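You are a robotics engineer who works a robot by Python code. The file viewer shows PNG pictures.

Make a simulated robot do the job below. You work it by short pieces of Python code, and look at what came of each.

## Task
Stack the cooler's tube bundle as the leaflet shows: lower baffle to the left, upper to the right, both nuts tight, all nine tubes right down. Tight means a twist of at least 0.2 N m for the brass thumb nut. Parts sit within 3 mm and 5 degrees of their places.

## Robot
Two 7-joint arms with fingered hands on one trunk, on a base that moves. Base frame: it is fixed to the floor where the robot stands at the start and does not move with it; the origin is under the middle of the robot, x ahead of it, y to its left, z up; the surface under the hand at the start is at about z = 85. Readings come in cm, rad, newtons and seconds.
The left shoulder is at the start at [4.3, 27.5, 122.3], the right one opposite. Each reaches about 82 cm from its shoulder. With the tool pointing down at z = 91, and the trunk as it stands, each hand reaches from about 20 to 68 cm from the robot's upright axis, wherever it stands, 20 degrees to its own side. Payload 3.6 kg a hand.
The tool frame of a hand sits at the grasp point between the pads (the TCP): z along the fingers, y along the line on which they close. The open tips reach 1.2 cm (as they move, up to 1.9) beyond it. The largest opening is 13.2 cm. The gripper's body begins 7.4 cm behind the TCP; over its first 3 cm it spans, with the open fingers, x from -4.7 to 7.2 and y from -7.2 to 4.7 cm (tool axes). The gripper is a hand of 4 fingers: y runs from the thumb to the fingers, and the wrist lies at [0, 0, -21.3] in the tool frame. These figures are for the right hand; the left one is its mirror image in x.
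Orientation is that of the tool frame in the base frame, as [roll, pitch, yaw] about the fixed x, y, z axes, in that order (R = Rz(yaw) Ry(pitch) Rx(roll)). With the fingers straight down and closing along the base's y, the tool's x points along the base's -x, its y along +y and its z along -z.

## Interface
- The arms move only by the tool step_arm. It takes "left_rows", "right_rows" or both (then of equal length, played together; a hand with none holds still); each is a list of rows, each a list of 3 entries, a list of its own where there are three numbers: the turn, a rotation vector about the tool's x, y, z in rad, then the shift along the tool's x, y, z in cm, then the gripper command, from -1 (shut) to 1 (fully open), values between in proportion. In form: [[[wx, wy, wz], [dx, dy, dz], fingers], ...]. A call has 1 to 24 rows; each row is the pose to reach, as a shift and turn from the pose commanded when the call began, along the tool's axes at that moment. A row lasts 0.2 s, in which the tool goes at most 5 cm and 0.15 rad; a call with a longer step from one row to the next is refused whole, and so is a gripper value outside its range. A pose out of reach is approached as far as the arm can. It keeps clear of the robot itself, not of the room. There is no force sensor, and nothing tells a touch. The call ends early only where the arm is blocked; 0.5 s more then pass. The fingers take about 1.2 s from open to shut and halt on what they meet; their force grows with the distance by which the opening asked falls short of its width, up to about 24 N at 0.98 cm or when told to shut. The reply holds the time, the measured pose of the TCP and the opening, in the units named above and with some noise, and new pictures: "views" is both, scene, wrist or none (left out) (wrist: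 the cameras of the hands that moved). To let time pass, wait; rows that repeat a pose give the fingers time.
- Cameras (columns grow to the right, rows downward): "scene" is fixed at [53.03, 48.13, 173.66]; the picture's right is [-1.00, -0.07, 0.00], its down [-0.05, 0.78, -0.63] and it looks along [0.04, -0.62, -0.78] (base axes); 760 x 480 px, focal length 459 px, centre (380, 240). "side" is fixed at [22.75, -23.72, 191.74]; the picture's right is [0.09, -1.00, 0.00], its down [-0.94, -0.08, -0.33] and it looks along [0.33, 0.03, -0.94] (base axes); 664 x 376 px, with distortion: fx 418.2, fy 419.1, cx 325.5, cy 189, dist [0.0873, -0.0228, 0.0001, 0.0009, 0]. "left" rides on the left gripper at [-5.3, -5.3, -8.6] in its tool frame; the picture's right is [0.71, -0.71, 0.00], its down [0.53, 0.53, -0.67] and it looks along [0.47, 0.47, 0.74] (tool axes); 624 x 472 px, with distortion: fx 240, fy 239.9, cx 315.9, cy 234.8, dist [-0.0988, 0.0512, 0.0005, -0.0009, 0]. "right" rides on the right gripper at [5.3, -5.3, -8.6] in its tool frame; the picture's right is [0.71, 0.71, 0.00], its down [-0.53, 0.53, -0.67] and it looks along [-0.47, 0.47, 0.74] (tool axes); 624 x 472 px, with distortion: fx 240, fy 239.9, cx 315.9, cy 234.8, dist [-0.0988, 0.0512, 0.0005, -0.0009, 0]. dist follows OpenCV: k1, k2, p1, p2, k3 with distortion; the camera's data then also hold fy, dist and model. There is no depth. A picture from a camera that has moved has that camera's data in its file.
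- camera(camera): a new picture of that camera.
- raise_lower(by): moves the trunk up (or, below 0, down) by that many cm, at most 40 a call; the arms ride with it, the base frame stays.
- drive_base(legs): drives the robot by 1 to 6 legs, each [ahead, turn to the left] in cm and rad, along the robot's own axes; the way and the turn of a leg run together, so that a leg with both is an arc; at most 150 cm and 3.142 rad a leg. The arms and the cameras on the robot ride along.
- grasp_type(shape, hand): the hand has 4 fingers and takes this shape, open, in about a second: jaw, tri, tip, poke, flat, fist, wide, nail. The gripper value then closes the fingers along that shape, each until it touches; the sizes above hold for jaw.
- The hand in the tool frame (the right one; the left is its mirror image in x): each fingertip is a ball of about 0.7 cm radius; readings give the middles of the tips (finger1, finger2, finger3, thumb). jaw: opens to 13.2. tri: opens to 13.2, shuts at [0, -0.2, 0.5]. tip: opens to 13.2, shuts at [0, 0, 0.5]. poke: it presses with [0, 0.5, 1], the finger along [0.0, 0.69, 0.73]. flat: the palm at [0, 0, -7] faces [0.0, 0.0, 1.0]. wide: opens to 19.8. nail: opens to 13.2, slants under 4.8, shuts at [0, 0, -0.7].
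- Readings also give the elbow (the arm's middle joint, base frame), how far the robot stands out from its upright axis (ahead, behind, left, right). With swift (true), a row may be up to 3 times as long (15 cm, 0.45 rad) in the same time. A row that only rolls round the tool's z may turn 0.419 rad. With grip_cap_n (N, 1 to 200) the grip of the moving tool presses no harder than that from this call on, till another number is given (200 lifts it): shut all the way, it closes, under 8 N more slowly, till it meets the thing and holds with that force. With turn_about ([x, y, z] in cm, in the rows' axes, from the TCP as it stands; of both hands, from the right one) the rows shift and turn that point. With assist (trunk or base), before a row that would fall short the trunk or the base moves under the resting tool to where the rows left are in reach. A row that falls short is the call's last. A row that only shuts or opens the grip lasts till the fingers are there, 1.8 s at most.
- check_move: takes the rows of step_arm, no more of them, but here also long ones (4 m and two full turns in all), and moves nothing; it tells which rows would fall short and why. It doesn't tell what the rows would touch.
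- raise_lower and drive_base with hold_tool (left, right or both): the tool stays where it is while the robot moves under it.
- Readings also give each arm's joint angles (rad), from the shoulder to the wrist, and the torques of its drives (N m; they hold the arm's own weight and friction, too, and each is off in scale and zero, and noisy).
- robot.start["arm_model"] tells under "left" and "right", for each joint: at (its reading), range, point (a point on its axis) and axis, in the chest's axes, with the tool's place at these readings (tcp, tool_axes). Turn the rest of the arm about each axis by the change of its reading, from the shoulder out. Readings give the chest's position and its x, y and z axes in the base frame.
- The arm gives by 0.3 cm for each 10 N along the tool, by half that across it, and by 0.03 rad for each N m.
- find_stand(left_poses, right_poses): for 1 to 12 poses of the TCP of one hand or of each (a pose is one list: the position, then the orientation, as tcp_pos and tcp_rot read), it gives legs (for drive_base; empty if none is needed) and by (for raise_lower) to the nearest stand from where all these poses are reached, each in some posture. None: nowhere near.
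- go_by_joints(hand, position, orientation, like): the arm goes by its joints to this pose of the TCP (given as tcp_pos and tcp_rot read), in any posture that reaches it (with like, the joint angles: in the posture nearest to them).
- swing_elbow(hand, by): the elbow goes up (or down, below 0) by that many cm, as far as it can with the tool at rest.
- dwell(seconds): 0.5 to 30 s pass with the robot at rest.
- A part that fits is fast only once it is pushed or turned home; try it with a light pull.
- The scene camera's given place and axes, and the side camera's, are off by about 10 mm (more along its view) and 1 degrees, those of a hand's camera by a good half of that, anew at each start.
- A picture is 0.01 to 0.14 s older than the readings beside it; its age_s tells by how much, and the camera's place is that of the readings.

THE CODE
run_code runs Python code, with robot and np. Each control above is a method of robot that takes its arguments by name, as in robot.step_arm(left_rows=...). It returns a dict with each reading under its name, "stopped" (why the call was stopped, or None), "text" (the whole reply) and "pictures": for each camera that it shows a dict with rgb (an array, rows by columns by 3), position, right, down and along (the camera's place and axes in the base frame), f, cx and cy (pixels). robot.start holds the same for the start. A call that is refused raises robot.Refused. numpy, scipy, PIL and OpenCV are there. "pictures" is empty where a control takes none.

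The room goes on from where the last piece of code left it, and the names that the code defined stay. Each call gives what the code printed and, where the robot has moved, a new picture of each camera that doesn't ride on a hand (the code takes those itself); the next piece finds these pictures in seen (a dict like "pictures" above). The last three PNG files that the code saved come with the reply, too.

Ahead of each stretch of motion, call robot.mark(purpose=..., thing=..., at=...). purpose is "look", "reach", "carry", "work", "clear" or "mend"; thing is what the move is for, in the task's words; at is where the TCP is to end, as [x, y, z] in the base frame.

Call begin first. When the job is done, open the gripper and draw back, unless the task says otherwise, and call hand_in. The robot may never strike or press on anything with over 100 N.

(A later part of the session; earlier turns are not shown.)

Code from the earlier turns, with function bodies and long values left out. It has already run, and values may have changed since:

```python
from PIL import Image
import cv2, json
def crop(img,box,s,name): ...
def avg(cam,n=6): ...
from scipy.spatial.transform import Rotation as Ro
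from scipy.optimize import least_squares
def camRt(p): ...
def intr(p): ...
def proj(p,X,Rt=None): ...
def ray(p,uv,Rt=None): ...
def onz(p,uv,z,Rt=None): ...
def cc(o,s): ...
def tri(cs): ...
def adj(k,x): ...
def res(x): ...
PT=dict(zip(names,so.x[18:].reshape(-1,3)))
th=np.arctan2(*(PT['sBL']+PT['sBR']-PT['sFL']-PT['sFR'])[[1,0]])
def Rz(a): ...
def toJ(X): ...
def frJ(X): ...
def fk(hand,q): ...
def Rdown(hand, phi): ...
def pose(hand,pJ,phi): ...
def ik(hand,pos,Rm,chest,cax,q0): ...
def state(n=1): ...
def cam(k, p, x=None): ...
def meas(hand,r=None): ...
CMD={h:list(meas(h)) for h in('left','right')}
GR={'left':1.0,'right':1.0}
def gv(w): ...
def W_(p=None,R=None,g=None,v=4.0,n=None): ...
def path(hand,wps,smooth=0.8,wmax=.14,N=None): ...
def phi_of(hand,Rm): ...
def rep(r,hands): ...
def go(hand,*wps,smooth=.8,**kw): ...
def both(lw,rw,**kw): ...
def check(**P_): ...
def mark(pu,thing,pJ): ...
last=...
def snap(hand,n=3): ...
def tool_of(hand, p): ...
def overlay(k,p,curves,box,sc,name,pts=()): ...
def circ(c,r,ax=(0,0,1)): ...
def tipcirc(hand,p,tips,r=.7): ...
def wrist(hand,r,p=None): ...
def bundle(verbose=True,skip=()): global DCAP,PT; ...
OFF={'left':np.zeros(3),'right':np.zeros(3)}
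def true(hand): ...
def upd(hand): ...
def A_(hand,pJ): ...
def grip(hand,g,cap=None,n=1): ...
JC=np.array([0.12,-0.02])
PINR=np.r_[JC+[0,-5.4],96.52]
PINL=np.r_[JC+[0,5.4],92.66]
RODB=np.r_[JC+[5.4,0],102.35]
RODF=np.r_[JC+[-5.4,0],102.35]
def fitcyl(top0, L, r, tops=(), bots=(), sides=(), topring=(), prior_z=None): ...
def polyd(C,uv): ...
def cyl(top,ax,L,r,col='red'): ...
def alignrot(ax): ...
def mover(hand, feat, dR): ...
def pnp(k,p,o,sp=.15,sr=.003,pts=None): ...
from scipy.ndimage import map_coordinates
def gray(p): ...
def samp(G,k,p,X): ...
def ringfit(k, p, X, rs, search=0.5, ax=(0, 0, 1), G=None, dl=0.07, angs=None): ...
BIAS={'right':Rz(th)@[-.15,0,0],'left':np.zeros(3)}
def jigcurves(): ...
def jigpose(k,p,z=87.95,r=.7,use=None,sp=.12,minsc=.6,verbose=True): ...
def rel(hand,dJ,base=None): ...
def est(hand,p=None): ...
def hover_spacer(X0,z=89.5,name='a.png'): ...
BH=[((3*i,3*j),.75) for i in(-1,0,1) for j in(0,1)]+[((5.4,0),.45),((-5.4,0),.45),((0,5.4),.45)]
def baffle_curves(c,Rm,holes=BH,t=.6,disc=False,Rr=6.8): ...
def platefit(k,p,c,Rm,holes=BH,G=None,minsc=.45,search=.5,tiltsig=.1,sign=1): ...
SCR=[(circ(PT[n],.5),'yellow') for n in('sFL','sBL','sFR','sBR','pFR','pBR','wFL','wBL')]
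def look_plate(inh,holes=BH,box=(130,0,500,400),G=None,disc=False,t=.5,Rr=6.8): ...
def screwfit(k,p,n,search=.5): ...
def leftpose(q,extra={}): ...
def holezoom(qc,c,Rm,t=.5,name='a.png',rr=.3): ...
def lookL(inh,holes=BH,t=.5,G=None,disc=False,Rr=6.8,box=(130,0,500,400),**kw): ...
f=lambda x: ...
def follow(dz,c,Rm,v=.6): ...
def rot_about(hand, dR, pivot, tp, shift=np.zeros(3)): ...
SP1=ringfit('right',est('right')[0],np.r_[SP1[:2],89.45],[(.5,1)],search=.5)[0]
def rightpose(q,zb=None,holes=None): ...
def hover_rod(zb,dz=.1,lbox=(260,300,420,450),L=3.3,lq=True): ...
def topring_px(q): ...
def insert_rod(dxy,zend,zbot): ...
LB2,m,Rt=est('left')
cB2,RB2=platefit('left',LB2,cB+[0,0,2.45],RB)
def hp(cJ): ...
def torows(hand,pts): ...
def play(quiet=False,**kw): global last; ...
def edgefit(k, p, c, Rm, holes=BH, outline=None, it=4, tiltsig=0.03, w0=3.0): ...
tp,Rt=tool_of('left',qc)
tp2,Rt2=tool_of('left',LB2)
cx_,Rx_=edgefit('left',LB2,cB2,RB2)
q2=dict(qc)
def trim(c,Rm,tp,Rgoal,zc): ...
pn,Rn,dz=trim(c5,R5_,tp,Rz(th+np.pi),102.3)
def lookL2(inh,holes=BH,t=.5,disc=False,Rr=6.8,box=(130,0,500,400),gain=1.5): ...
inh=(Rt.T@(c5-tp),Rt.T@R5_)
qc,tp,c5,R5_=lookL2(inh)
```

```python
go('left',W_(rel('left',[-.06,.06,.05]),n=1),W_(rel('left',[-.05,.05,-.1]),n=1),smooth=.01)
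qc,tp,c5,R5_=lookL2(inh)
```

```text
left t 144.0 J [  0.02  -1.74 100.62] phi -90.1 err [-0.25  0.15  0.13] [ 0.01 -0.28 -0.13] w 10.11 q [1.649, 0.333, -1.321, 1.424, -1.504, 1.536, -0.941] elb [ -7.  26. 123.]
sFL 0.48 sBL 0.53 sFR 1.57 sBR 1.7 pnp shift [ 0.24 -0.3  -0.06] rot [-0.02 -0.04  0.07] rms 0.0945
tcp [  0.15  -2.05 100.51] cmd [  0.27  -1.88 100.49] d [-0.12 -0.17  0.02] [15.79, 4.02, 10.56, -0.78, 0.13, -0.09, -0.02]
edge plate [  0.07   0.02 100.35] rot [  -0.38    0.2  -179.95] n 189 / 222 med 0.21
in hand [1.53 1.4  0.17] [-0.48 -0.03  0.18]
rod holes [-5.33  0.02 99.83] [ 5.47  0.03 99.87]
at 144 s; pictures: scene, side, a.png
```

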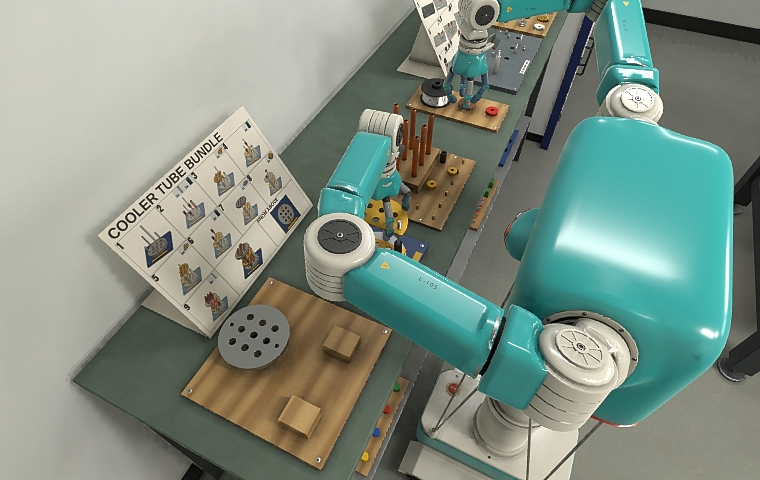

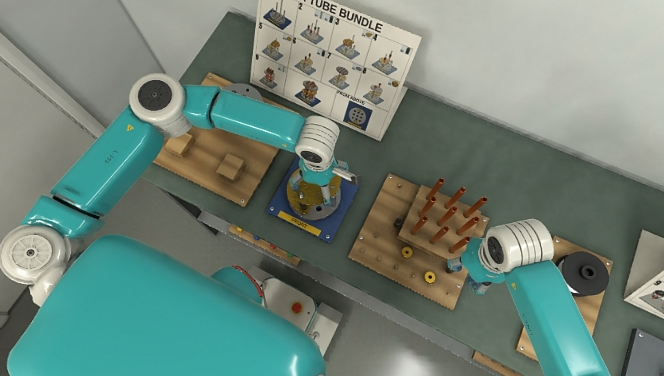

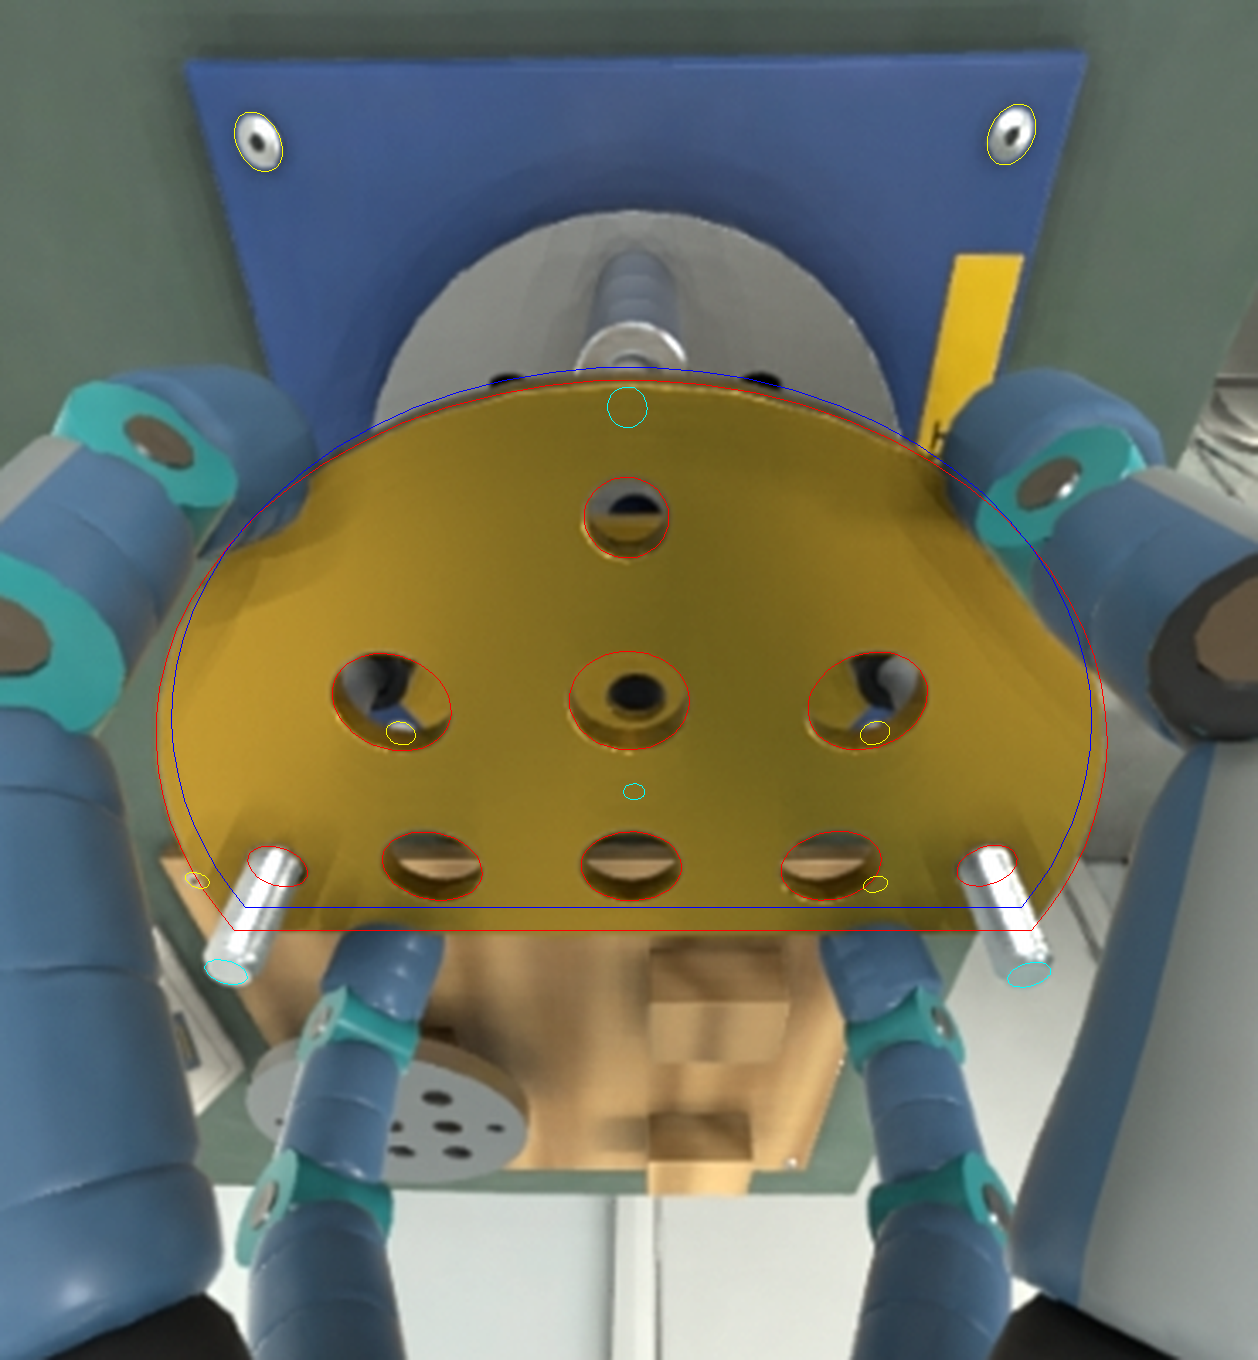

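```python
go('left',W_(rel('left',[.02,-.02,-2.9]),v=1.0),W_(rel('left',[.02,-.02,-3.75]),v=.35),smooth=.6)
qc,tp,c5,R5_=lookL2(inh)
```

```text
left t 145.9 J [ 0.23 -1.88 96.89] phi -90.0 err [-0.05  0.03  0.15] [ 0.05 -0.15 -0.02] w 10.06 q [1.595, 0.309, -1.365, 1.412, -1.552, 1.484, -0.941] elb [ -7.  26. 121.]
sFL 0.02 sBL 0.02 sFR 1.55 sBR 1.71 pnp shift [ 0.17 -0.28 -0.03] rot [-0.02 -0.02  0.02] rms 0.034999999999999996
tcp [ 0.2  -2.11 96.78] cmd [ 0.29 -1.9  96.74] d [-0.09 -0.21  0.04] [16.66, 3.8, 9.59, -0.01, 0.0, -0.15, 0.09]
edge plate [ 0.11 -0.03 96.61] rot [  -0.15    0.17 -179.93] n 200 / 222 med 0.19
in hand [1.54 1.41 0.18] [-0.35  0.05  0.04]
rod holes [-5.29 -0.03 96.09] [ 5.51 -0.02 96.12]
at 146 s; pictures: scene, side, a.png
```

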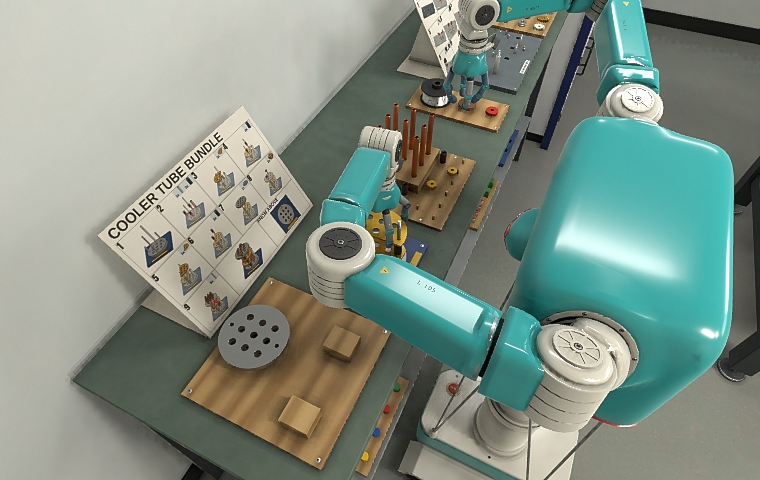

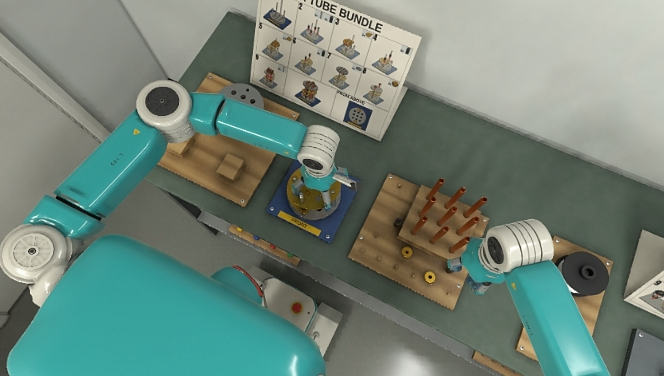

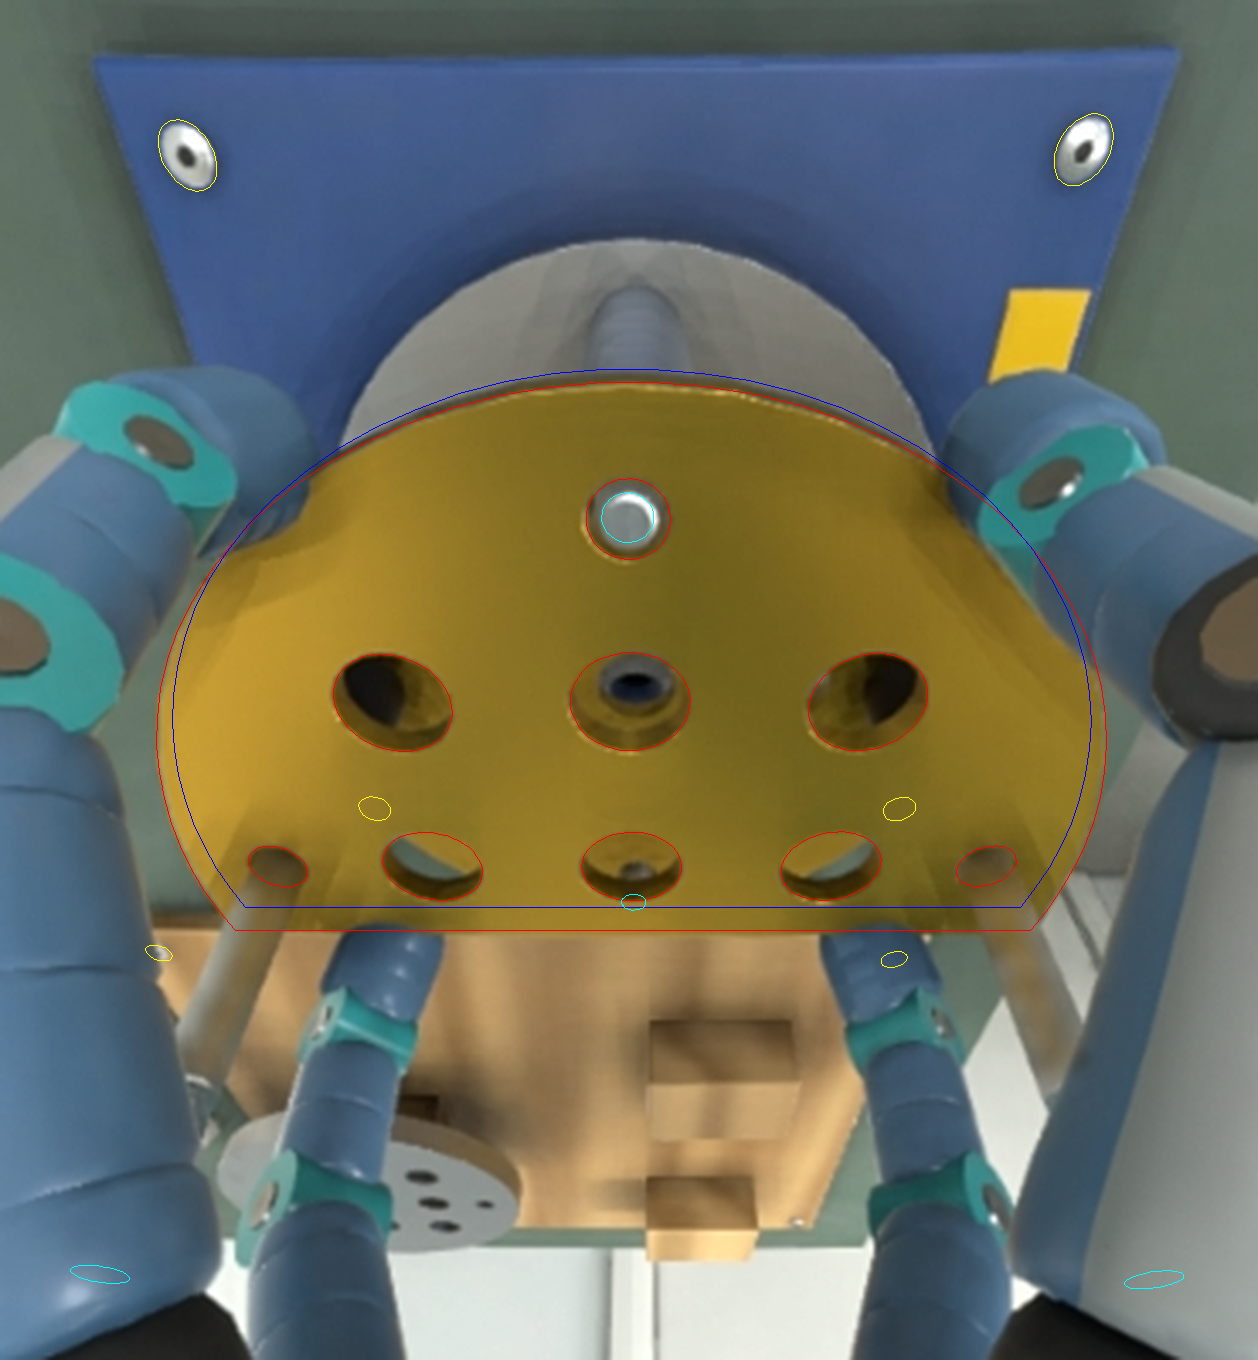

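```python
go('left',W_(rel('left',[0,0,-.95]),v=.4),smooth=.4)
mark('clear','upper baffle',[JC[0],JC[1]-2.05,106])
grip('left',gv(12.2))
qc,tp,c5,R5_=lookL2(inh)
```

```text
left t 147.4 J [ 0.26 -1.84 96.05] phi -90.0 err [-0.02  0.06  0.26] [ 0.01 -0.2  -0.02] w 10.06 q [1.583, 0.305, -1.374, 1.41, -1.564, 1.47, -0.942] elb [ -7.  26. 121.]
left t 148.8 J [ 0.29 -1.88 96.04] phi -90.0 err [0.   0.03 0.25] [ 0.05 -0.15 -0.02] w 12.12 q [1.583, 0.302, -1.375, 1.405, -1.564, 1.471, -0.944] elb [ -7.  26. 120.]
tips [[-6.69, -0.07, 0.5], [-0.01, 6.75, 0.69], [6.85, 0.03, 0.47], [-0.02, -6.77, 0.55]]
sFL 0.04 sBL 0.02 sFR 1.54 sBR 1.71 pnp shift [ 0.18 -0.31 -0.01] rot [-0.02 -0.02  0.01] rms 0.0245
tcp [ 0.27 -2.17 95.91] cmd [ 0.29 -1.9  95.79] d [-0.02 -0.26  0.12] [15.53, 3.31, 8.19, -0.3, 0.06, -0.13, 0.01]
edge plate [ 0.16 -0.03 95.7 ] rot [   0.39   -0.02 -179.92] n 183 / 222 med 0.22
in hand [1.59 1.43 0.21] [ 0.3  -0.1   0.05]
rod holes [-5.24 -0.04 95.2 ] [ 5.56 -0.02 95.2 ]
at 149 s; pictures: scene, side, a.png
```

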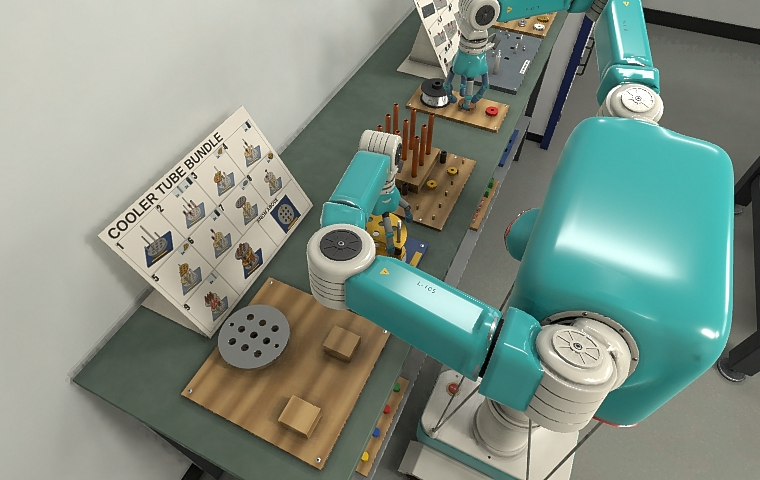

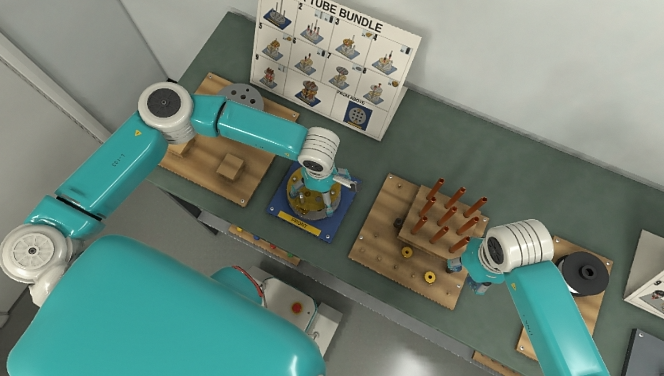

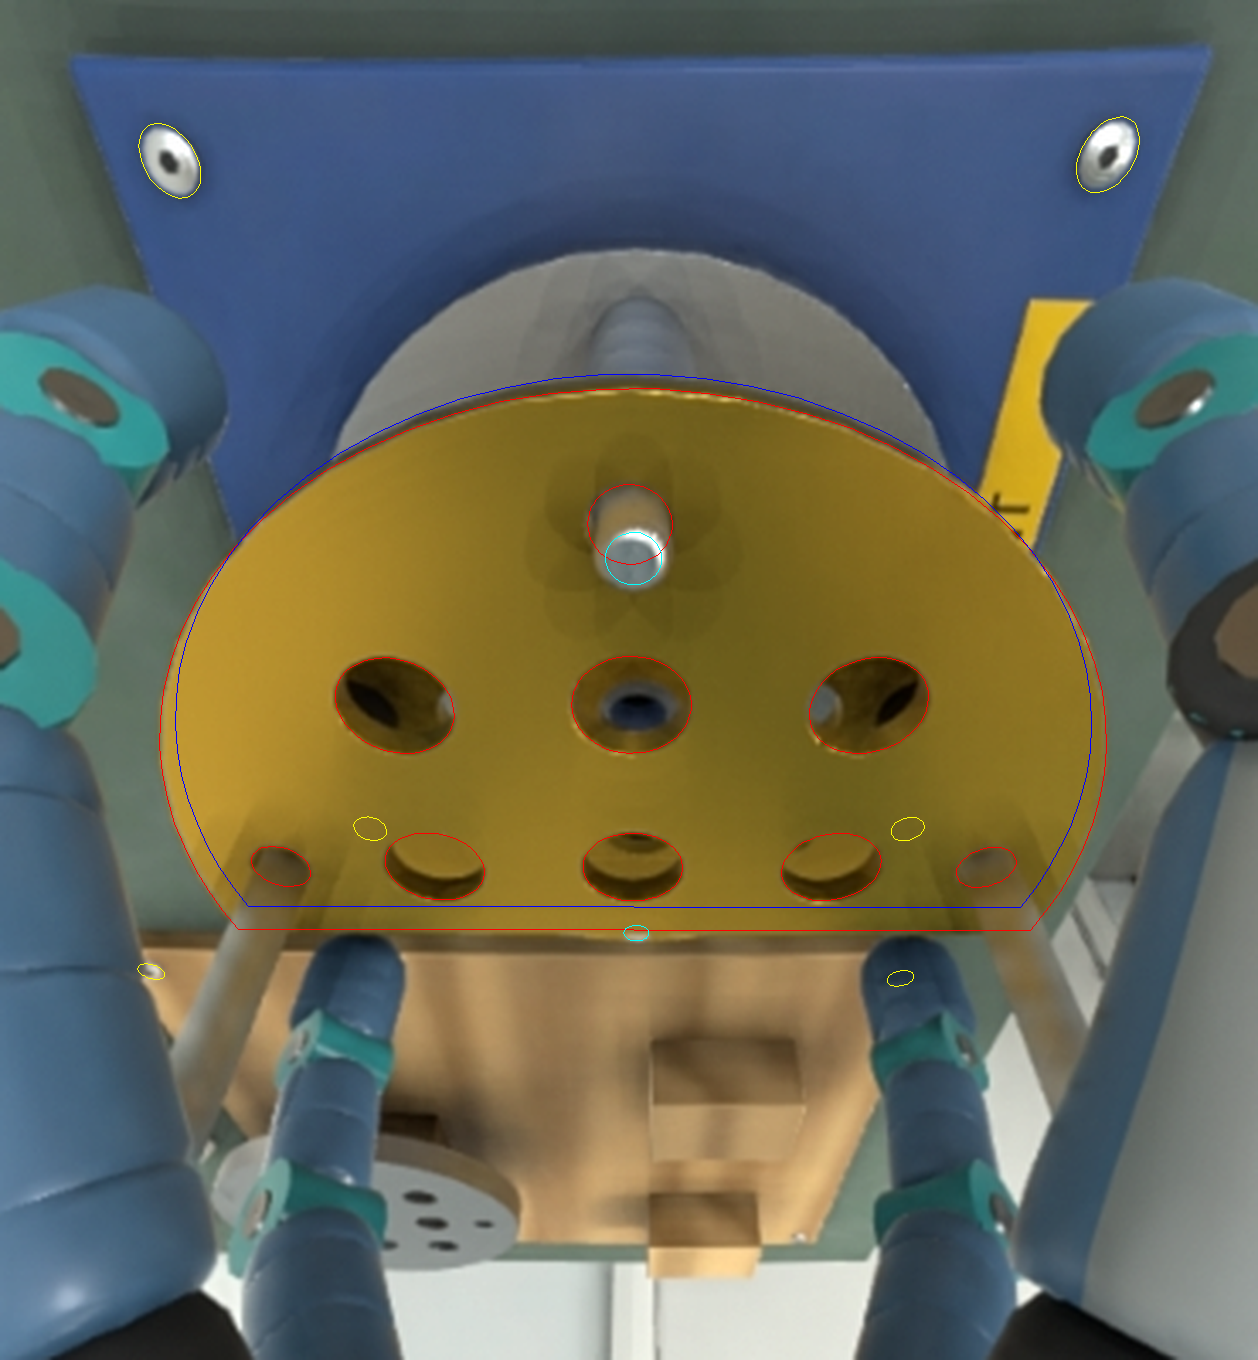

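```python
mark('reach','top tube sheet',[4,30,108])
go('left',W_(rel('left',[0,0,9.5]),None,1.0,v=3),W_(A_('left',[1,8,107.5]),Rdown('left',-20),v=3),W_(A_('left',[2,20,108]),Rdown('left',40),v=3),W_(A_('left',[3,30,108]),Rdown('left',90),v=3))
p6=toJ(PT['sp6'])
mark('reach','short spacer 6',[p6[0],p6[1],89.3])
last=robot.grasp_type(shape='tip',hand='right'); GR['right']=1.0
rep(last,['right']); print(last['right_fingertips'])
Q=snap('right'); Lq=snap('left'); S=avg('scene',4)
crop(Q['rgb'],(0,0,624,472),2,'a.png'); crop(S['rgb'],(415,10,535,150),8,'b.png'); crop(Lq['rgb'],(230,230,400,472),5,'c.png')
```

```text
left t 155.3 J [  3.19  29.92 108.27] phi 90.2 err [-0.06  0.02  0.27] [-0.27  0.02  0.18] w 13.08 q [1.642, 1.232, -1.396, 1.77, -1.295, 1.545, 1.669] elb [-18.  50. 129.]
right t 156.2 J [ -5.07 -38.24 108.08] phi -110.0 err [-0.15 -0.04  0.  ] [0.11 0.11 0.  ] w 13.1 q [1.635, 1.641, -1.468, 2.028, -1.264, 1.506, 1.833] elb [-29. -55. 130.]
[[9.11, 0.01, -0.62], [0.03, 7.05, 0.67], [-8.78, -0.02, -0.2], [-0.02, -7.2, 0.61]]
at 156 s; pictures: scene, side, a.png, b.png, c.png
```

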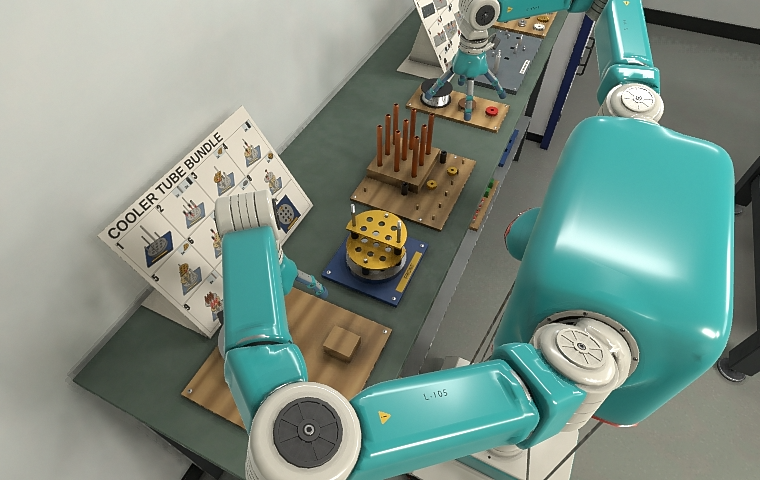

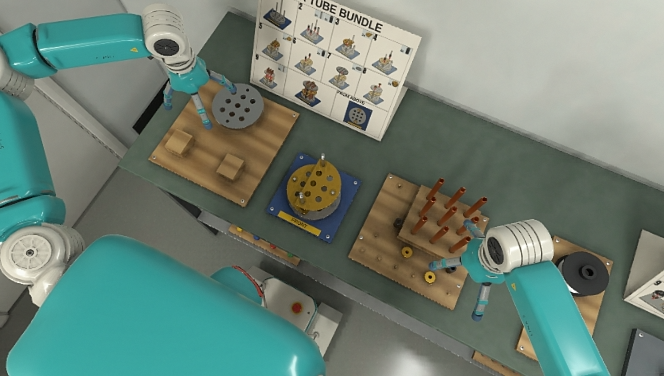

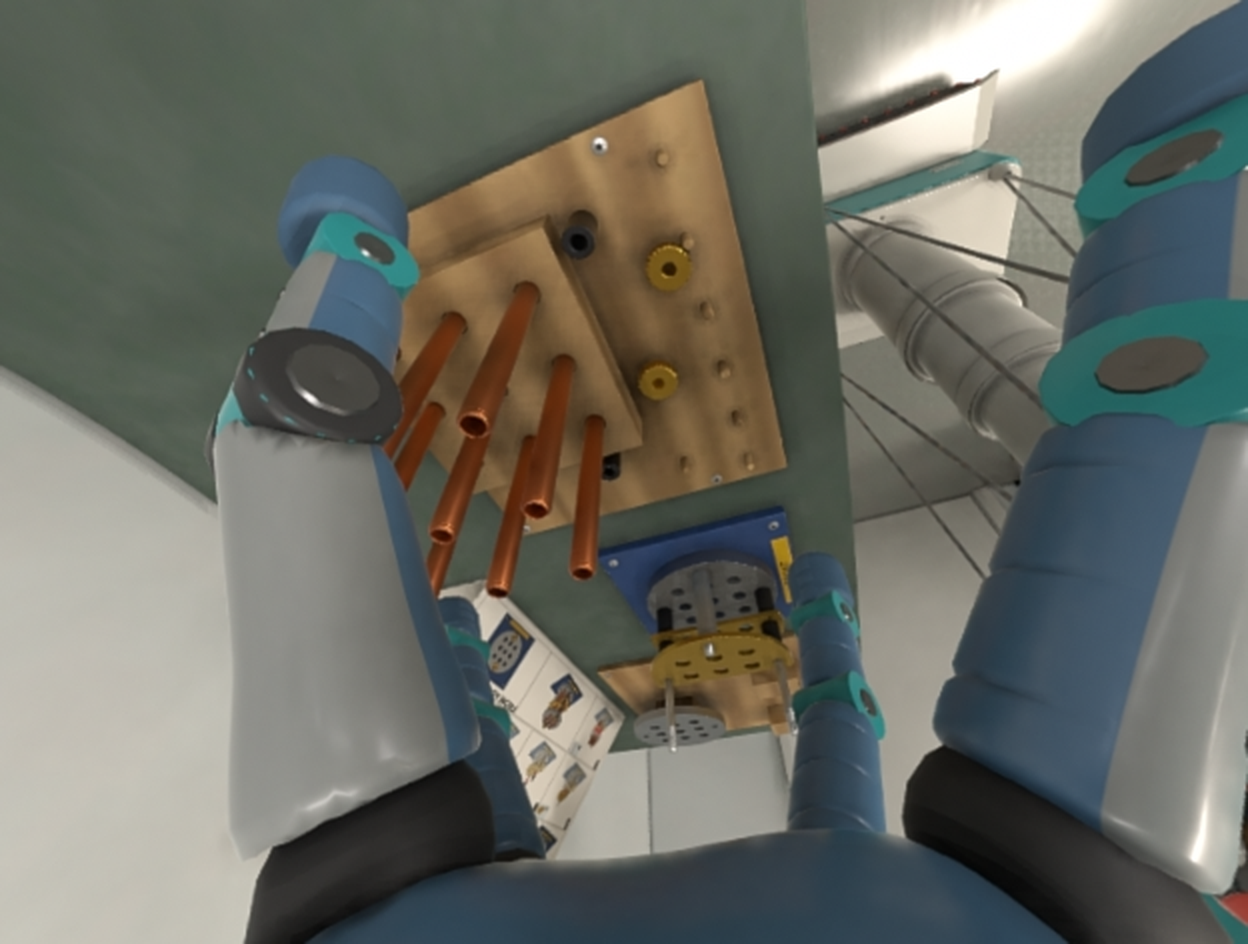

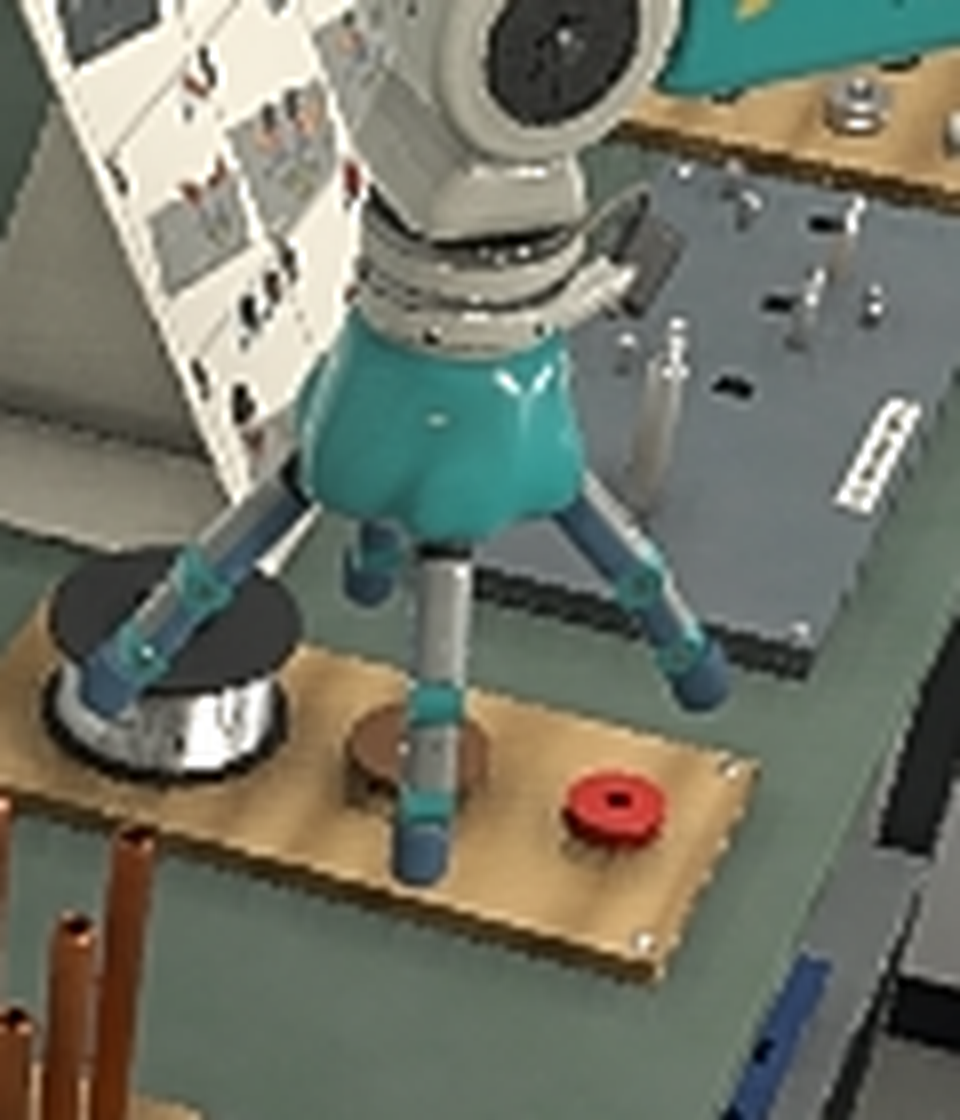

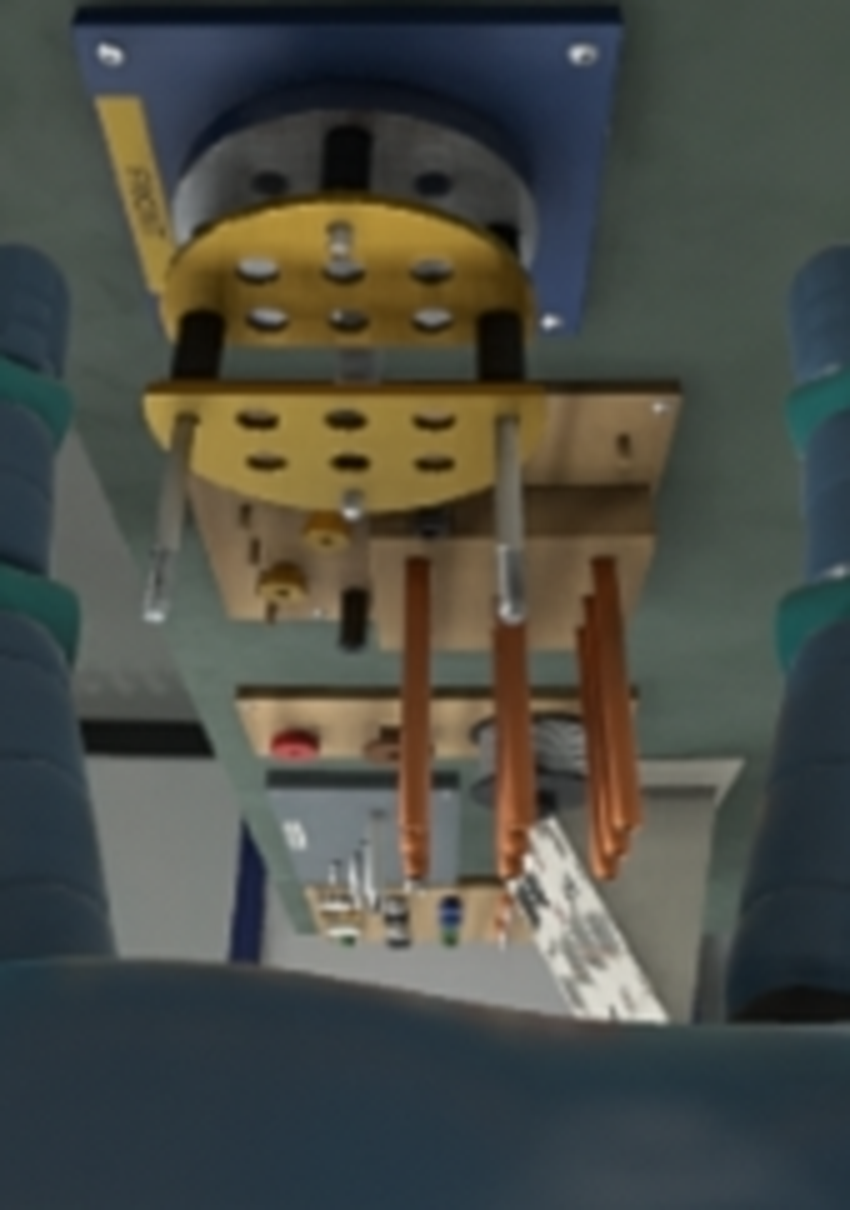

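```python
def finger_spheres(r):
    T=np.array([[1.3,4.5,-3.8,2.7,-.8,.45],[7.3,6.5,-4.3,7.4,-1.3,.5],[9.6,6.6,-4.6,8.7,-2.1,-.9]])
    v=[np.interp(r,T[:,0],T[:,j]) for j in range(1,6)]; P_=[(3.6,-7.4),(v[0],v[1]),(v[2],v[3]),(r,v[4])]; out=[]
    for a,b,r0,r1 in zip(P_[:-1],P_[1:],(.95,.9,.82),(.95,.82,.7)):
        for t in np.linspace(0,1,6): out.append((a[0]+(b[0]-a[0])*t,a[1]+(b[1]-a[1])*t,r0+(r1-r0)*t))
    return np.array(out)
def hand_spheres(w,shape='jaw',hand='right'):
    S=[];N=[]; r=w/2+.6
    for nm_,d_,rr in (('f+x',(1,0),r if shape=='jaw' else 9.6),('f+y',(0,1),r),('f-x',(-1,0),r if shape=='jaw' else 9.6),('f-y',(0,-1),r)):
        for a,z,q in finger_spheres(rr): S.append((a*d_[0],a*d_[1],z,q)); N.append(nm_)
    for z,R_ in ((-7.4,4.5),(-8.4,4.5),(-9.4,4.5),(-10.4,4.5),(-11.4,4.4),(-12.5,3.8),(-14,3.6),(-16,3.6)):
        for t in np.linspace(0,2*np.pi,32,endpoint=False): S.append(((R_-.4)*np.cos(t),(R_-.4)*np.sin(t),z,.4)); N.append('palm')
    sx=1 if hand=='right' else -1
    S.append((sx*6.0,-6.0,-9.6,2.3)); N.append('cam')
    for t in np.linspace(0,1,5): S.append((sx*(2.5+3.5*t),-(2.5+3.5*t),-12+2.2*t,1.1)); N.append('cam')
    S.append((0,0,-21.3,5.5)); N.append('wrist')
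    return np.array(S),np.array(N)
OBS={}
for i in range(3):
    for j in range(3): c=toJ(PT['t%d%d'%(i,j)]); OBS['t%d%d'%(i,j)]=('cyl',c[0],c[1],.62,86,101.8)
OBS['block']=('box',-.35,14.8,-40.0,-24.08,85,89.2); OBS['tray']=('box',-9.9,15.4,-43.3,-14.8,85,86.15); OBS['table']=('box',-16.3,60,-100,100,80,85.1)
for n in('nut1','nut2'): c=toJ(PT[n]); OBS[n]=('cyl',c[0],c[1],1.5,86,87.7)
for k_,v_ in enumerate((-17.8,-22.3,-26.9,-31.5,-36.1,-40.6)): OBS['peg%d'%k_]=('cyl',-7.55,v_,.32,86,87.6)
OBS['pegL']=('cyl',-1.4,-19.1,.32,86,87.6); OBS['pegM']=('cyl',12.68,-18.97,.32,86,87.6)
OBS['sp6']=('cyl',*toJ(PT['sp6'])[:2],.9,86,89.45); OBS['sp1']=('cyl',*toJ(SP1)[:2],.9,86,89.45)
OBS['rodB']=('cyl',*RODB[:2],.4,88,102.4); OBS['rodF']=('cyl',*RODF[:2],.4,88,102.4); OBS['pinR']=('cyl',*PINR[:2],.4,88,96.55); OBS['stack']=('cyl',*JC,6.9,85,95.75)
def clear(pJ,Rm,w,shape='jaw',skip=(),top=4,hand='right'):
    S,N=hand_spheres(w,shape,hand); C=np.array(pJ)+S[:,:3]@(Rz(th).T@Rm).T; out=[]
    for n,o in OBS.items():
        if n in skip: continue
        if o[0]=='cyl': d_=np.c_[np.hypot(C[:,0]-o[1],C[:,1]-o[2])-o[3],np.maximum(o[4]-C[:,2],C[:,2]-o[5])]
        else: d_=np.c_[np.maximum(o[1]-C[:,0],C[:,0]-o[2]),np.maximum(o[3]-C[:,1],C[:,1]-o[4]),np.maximum(o[5]-C[:,2],C[:,2]-o[6])]
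        ds=np.linalg.norm(np.maximum(d_,0),axis=1)+np.minimum(d_.max(1),0)-S[:,3]; i=ds.argmin(); out.append((round(float(ds[i]),2),n,str(N[i])))
    return sorted(out)[:top]
def Rlean(phi,lean,toward,hand='right'):
    a=np.radians(toward); return Ro.from_rotvec(Rz(th)@np.array([-np.sin(a),np.cos(a),0])*np.radians(lean)).as_matrix()@Rdown(hand,phi)
for dl in(-5,-10,-15,-20):
    for lean in(12,16,20):
        print(dl,lean,clear([*p6[:2],89.25],Rlean(dl+225,lean,dl+180),3.0,'tip',skip=('sp6',)))
p1=toJ(SP1)
for dl in(-70,-73,-76,-79):
    for lean in(12,16,20):
        print(dl,lean,clear([*p1[:2],89.25],Rlean(dl+225,lean,dl+180),3.0,'tip',skip=('sp1',)))
```

```text
-5 12 [(0.51, 't02', 'f-x'), (0.52, 'block', 'f+y'), (1.13, 't12', 'f-x'), (1.78, 'tray', 'f+x')]
-5 16 [(0.49, 'block', 'f+y'), (0.52, 't02', 'f-x'), (1.16, 't12', 'f-x'), (1.21, 'tray', 'f+x')]
-5 20 [(0.46, 'block', 'f+y'), (0.5, 't02', 'f-x'), (0.71, 'tray', 'f+x'), (1.01, 'table', 'f+x')]
-10 12 [(0.32, 'block', 'f+y'), (0.72, 't02', 'palm'), (1.72, 'tray', 'f+x'), (1.86, 't12', 'f-x')]
-10 16 [(0.31, 'block', 'f+y'), (0.83, 't02', 'f-x'), (1.14, 'tray', 'f+x'), (1.67, 'table', 'f+x')]
-10 20 [(0.28, 'block', 'f+y'), (0.61, 'tray', 'f+x'), (0.84, 't02', 'f-x'), (1.01, 'table', 'f+x')]
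-15 12 [(0.1, 'block', 'f+y'), (0.71, 't02', 'palm'), (1.62, 'tray', 'f+x'), (2.33, 'table', 'f+x')]
-15 16 [(0.11, 'block', 'f+y'), (1.02, 'tray', 'f+x'), (1.15, 't02', 'f-x'), (1.67, 'table', 'f+x')]
-15 20 [(0.1, 'block', 'f+y'), (0.46, 'tray', 'f+x'), (1.01, 'table', 'f+x'), (1.16, 't02', 'f-x')]
-20 12 [(-0.11, 'block', 'f+y'), (0.58, 't02', 'palm'), (1.5, 'tray', 'f+x'), (2.15, 't01', 'f+y')]
-20 16 [(-0.11, 'block', 'f+y'), (0.87, 'tray', 'f+x'), (1.09, 't02', 'palm'), (1.67, 'table', 'f+x')]
-20 20 [(-0.1, 'block', 'f+y'), (0.27, 'tray', 'f+x'), (1.01, 'table', 'f+x'), (1.44, 't02', 'f-x')]
-70 12 [(-0.17, 'block', 'f-y'), (0.01, 't11', 'f-x'), (0.66, 't00', 'f-x'), (0.97, 't10', 'f-x')]
-70 16 [(-0.16, 'block', 'f-y'), (0.19, 't11', 'f-x'), (0.66, 't00', 'f-x'), (0.99, 'tray', 'f+x')]
-70 20 [(-0.16, 'block', 'f-y'), (0.42, 't11', 'f-x'), (0.44, 'tray', 'f+x'), (0.64, 't00', 'f-x')]
-73 12 [(-0.04, 'block', 'f-y'), (0.36, 't11', 'f-x'), (0.45, 't00', 'f-x'), (1.26, 't10', 'f-x')]
-73 16 [(-0.04, 'block', 'f-y'), (0.47, 't00', 'f-x'), (0.5, 't11', 'f-x'), (1.1, 'tray', 'f+x')]
-73 20 [(-0.03, 'block', 'f-y'), (0.44, 't00', 'f-x'), (0.57, 'tray', 'f+x'), (0.69, 't11', 'f-x')]
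-76 12 [(0.09, 'block', 'f-y'), (0.23, 't00', 'f-x'), (0.78, 't11', 'f-x'), (1.54, 't10', 'f-x')]
-76 16 [(0.09, 'block', 'f-y'), (0.26, 't00', 'f-x'), (0.88, 't11', 'f-x'), (1.19, 'tray', 'f+x')]
-76 20 [(0.08, 'block', 'f-y'), (0.24, 't00', 'f-x'), (0.68, 'tray', 'f+x'), (1.01, 'table', 'f+x')]
-79 12 [(0.02, 't00', 'f-x'), (0.22, 'block', 'f-y'), (1.15, 't01', 'f-x'), (1.22, 't11', 'f-x')]
-79 16 [(0.03, 't00', 'f-x'), (0.22, 'block', 'f-y'), (1.17, 't01', 'f-x'), (1.27, 'tray', 'f+x')]
-79 20 [(0.04, 't00', 'f-x'), (0.19, 'block', 'f-y'), (0.77, 'tray', 'f+x'), (1.01, 'table', 'f+x')]
at 156 s; pictures: none, as the robot has not moved
```

```python
print(OBS); print(OFF,BIAS)
print({k:toJ(v).round(2).tolist() for k,v in PT.items()})
print(last.keys())
```

```text
{'t00': ('cyl', np.float64(2.1460049607664953), np.float64(-27.00374884982169), 0.62, 86, 101.8), 't01': ('cyl', np.float64(2.1881247053746495), np.float64(-31.992706269456367), 0.62, 86, 101.8), 't02': ('cyl', np.float64(2.209501378778009), np.float64(-36.9967649254897), 0.62, 86, 101.8), 't10': ('cyl', np.float64(7.19373383315343), np.float64(-26.980601851820754), 0.62, 86, 101.8), 't11': ('cyl', np.float64(7.197112977654643), np.float64(-31.977974848819716), 0.62, 86, 101.8), 't12': ('cyl', np.float64(7.176942928055373), np.float64(-36.995846489758605), 0.62, 86, 101.8), 't20': ('cyl', np.float64(12.15673275806156), np.float64(-26.999150838069294), 0.62, 86, 101.8), 't21': ('cyl', np.float64(12.179925340374576), np.float64(-31.981432980112896), 0.62, 86, 101.8), 't22': ('cyl', np.float64(12.220944498656628), np.float64(-36.98581539658488), 0.62, 86, 101.8), 'block': ('box', -0.35, 14.8, -40.0, -24.08, 85, 89.2), 'tray': ('box', -9.9, 15.4, -43.3, -14.8, 85, 86.15), 'table': ('box', -16.3, 60, -100, 100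, 80, 85.1), 'nut1': ('cyl', np.float64(-2.8419552185776165), np.float64(-27.662932293009156), 1.5, 86, 87.7), 'nut2': ('cyl', np.float64(-5.886971223374801), np.float64(-34.98638118109858), 1.5, 86, 87.7), 'peg0': ('cyl', -7.55, -17.8, 0.32, 86, 87.6), 'peg1': ('cyl', -7.55, -22.3, 0.32, 86, 87.6), 'peg2': ('cyl', -7.55, -26.9, 0.32, 86, 87.6), 'peg3': ('cyl', -7.55, -31.5, 0.32, 86, 87.6), 'peg4': ('cyl', -7.55, -36.1, 0.32, 86, 87.6), 'peg5': ('cyl', -7.55, -40.6, 0.32, 86, 87.6), 'pegL': ('cyl', -1.4, -19.1, 0.32, 86, 87.6), 'pegM': ('cyl', 12.68, -18.97, 0.32, 86, 87.6), 'sp6': ('cyl', np.float64(-1.846347299047505), np.float64(-38.717616685325915), 0.9, 86, 89.45), 'sp1': ('cyl', np.float64(2.9142899126982917), np.float64(-22.64061988018931), 0.9, 86, 89.45), 'rodB': ('cyl', np.float64(5.5200000000000005), np.float64(-0.02), 0.4, 88, 102.4), 'rodF': ('cyl', np.float64(-5.28), np.float64(-0.02), 0.4, 88, 102.4), 'pinR': ('cyl', np.float64(0.12), np.float64(-5.42), 0.4, 88, 96.55), 'stack': ('cyl', np.float64(0.12), np.float64(-0.02), 6.9, 85, 95.75)}
{'left': array([-0.19,  0.19,  0.  ]), 'right': array([-0.07,  0.03, -0.08])} {'right': array([-0.07,  0.03, -0.08]), 'left': array([-0.19,  0.19,  0.  ])}
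{'h00': [-2.88, 2.99, 87.94], 'h01': [-2.89, 0.01, 87.95], 'h02': [-2.87, -3.02, 87.94], 'h10': [0.11, 3.0, 87.95], 'h11': [0.13, 0.01, 87.95], 'h12': [0.12, -3.01, 87.95], 'h20': [3.11, 3.0, 87.96], 'h21': [3.12, -0.01, 87.94], 'h22': [3.11, -3.0, 87.95], 'long': [12.68, -18.97, 93.39], 'nut1': [-2.84, -27.66, 87.67], 'nut2': [-5.89, -34.99, 87.67], 'pinL': [0.08, 5.34, 92.66], 'pinR': [0.06, -5.43, 96.52], 'rodB': [5.49, -0.05, 102.33], 'rodF': [-5.21, -0.01, 102.35], 'sBL': [8.28, 8.2, 86.48], 'sBR': [8.3, -8.17, 86.46], 'sFL': [-8.12, 8.18, 86.48], 'sFR': [-8.1, -8.21, 86.46], 'sp1': [8.25, -18.56, 89.43], 'sp2': [2.65, -19.18, 89.43], 'sp3': [-1.64, -22.62, 89.44], 'sp4': [-3.91, -19.28, 89.43], 'sp5': [-6.59, -23.34, 89.42], 'sp6': [-1.85, -38.72, 89.42], 't00': [2.15, -27.0, 101.74], 't01': [2.19, -31.99, 101.75], 't02': [2.21, -37.0, 101.75], 't10': [7.19, -26.98, 101.75], 't11': [7.2, -31.98, 101.76], 't12': [7.18, -37.0, 101.74], 't20': [12.16, -27.0, 101.73], 't21': [12.18, -31.98, 101.74], 't22': [12.22, -36.99, 101.74], 'wBL': [14.24, -15.85, 86.21], 'wFL': [-4.39, -15.91, 86.25], 'T_c': [12.53, 29.98, 90.38], 'T_B': [17.9, 29.98, 90.38], 'T_F': [7.15, 29.97, 90.38], 'T22': [15.53, 26.97, 90.37], 'T21': [15.52, 29.98, 90.38], 'T20': [15.54, 32.98, 90.38], 'T00': [9.58, 33.0, 90.38], 'T02': [9.56, 26.99, 90.37], 'A_B': [1.97, 21.5, 89.69], 'A_F': [-8.83, 21.48, 89.7], 'A_P': [-3.44, 26.85, 89.69], 'A20': [-0.42, 24.48, 89.68], 'A01': [-6.41, 21.47, 89.69], 'B_B': [1.91, 37.45, 89.69], 'B20': [-0.47, 40.45, 89.68], 'B21': [-0.47, 37.44, 89.69], 'pBR': [18.75, 16.18, 86.23], 'pFR': [-9.73, 16.2, 86.3], 'pBL': [18.73, 43.78, 86.28], 'A10': [-3.43, 24.46, 89.68], 'A11': [-3.42, 21.47, 89.68], 'B10': [-3.5, 40.45, 89.7], 'B11': [-3.46, 37.43, 89.68], 'B_F': [-8.84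, 37.44, 89.71], 'B_P': [-3.49, 42.86, 89.69], 'kFL': [-0.31, -24.08, 89.18], 'kFR': [-0.38, -39.91, 89.17], 'sp7': [-5.83, -40.15, 89.43], 'wBR': [14.22, -42.09, 86.23], 'wFR': [-4.37, -42.15, 86.23]}
dict_keys(['stopped', 'text', 'time', 'left_tcp_pos', 'left_tcp_rot', 'left_gripper_width', 'left_shape', 'left_fingertips', 'left_joint angles', 'left_joint torques', 'left_elbow', 'right_tcp_pos', 'right_tcp_rot', 'right_gripper_width', 'right_shape', 'right_fingertips', 'right_joint angles', 'right_joint torques', 'right_elbow', 'trunk travel left (down, up)', 'robot x, y, heading', 'stands out', 'chest position', 'chest axes', 'pictures'])
at 156 s; pictures: none, as the robot has not moved
```

```python
S=avg('scene',4); D=avg('side',4)
Image.fromarray(S['rgb']).resize((1520,960),Image.LANCZOS).save('a.png')
Image.fromarray(D['rgb']).resize((1328,752),Image.LANCZOS).save('b.png')
q,m,Rt=est('right'); Image.fromarray(q['rgb']).resize((1248,944),Image.LANCZOS).save('c.png')
print(last['right_fingertips'], last['right_shape'])
```

```text
[[9.11, 0.01, -0.62], [0.03, 7.05, 0.67], [-8.78, -0.02, -0.2], [-0.02, -7.2, 0.61]] tip
at 156 s; pictures: a.png, b.png, c.png
```

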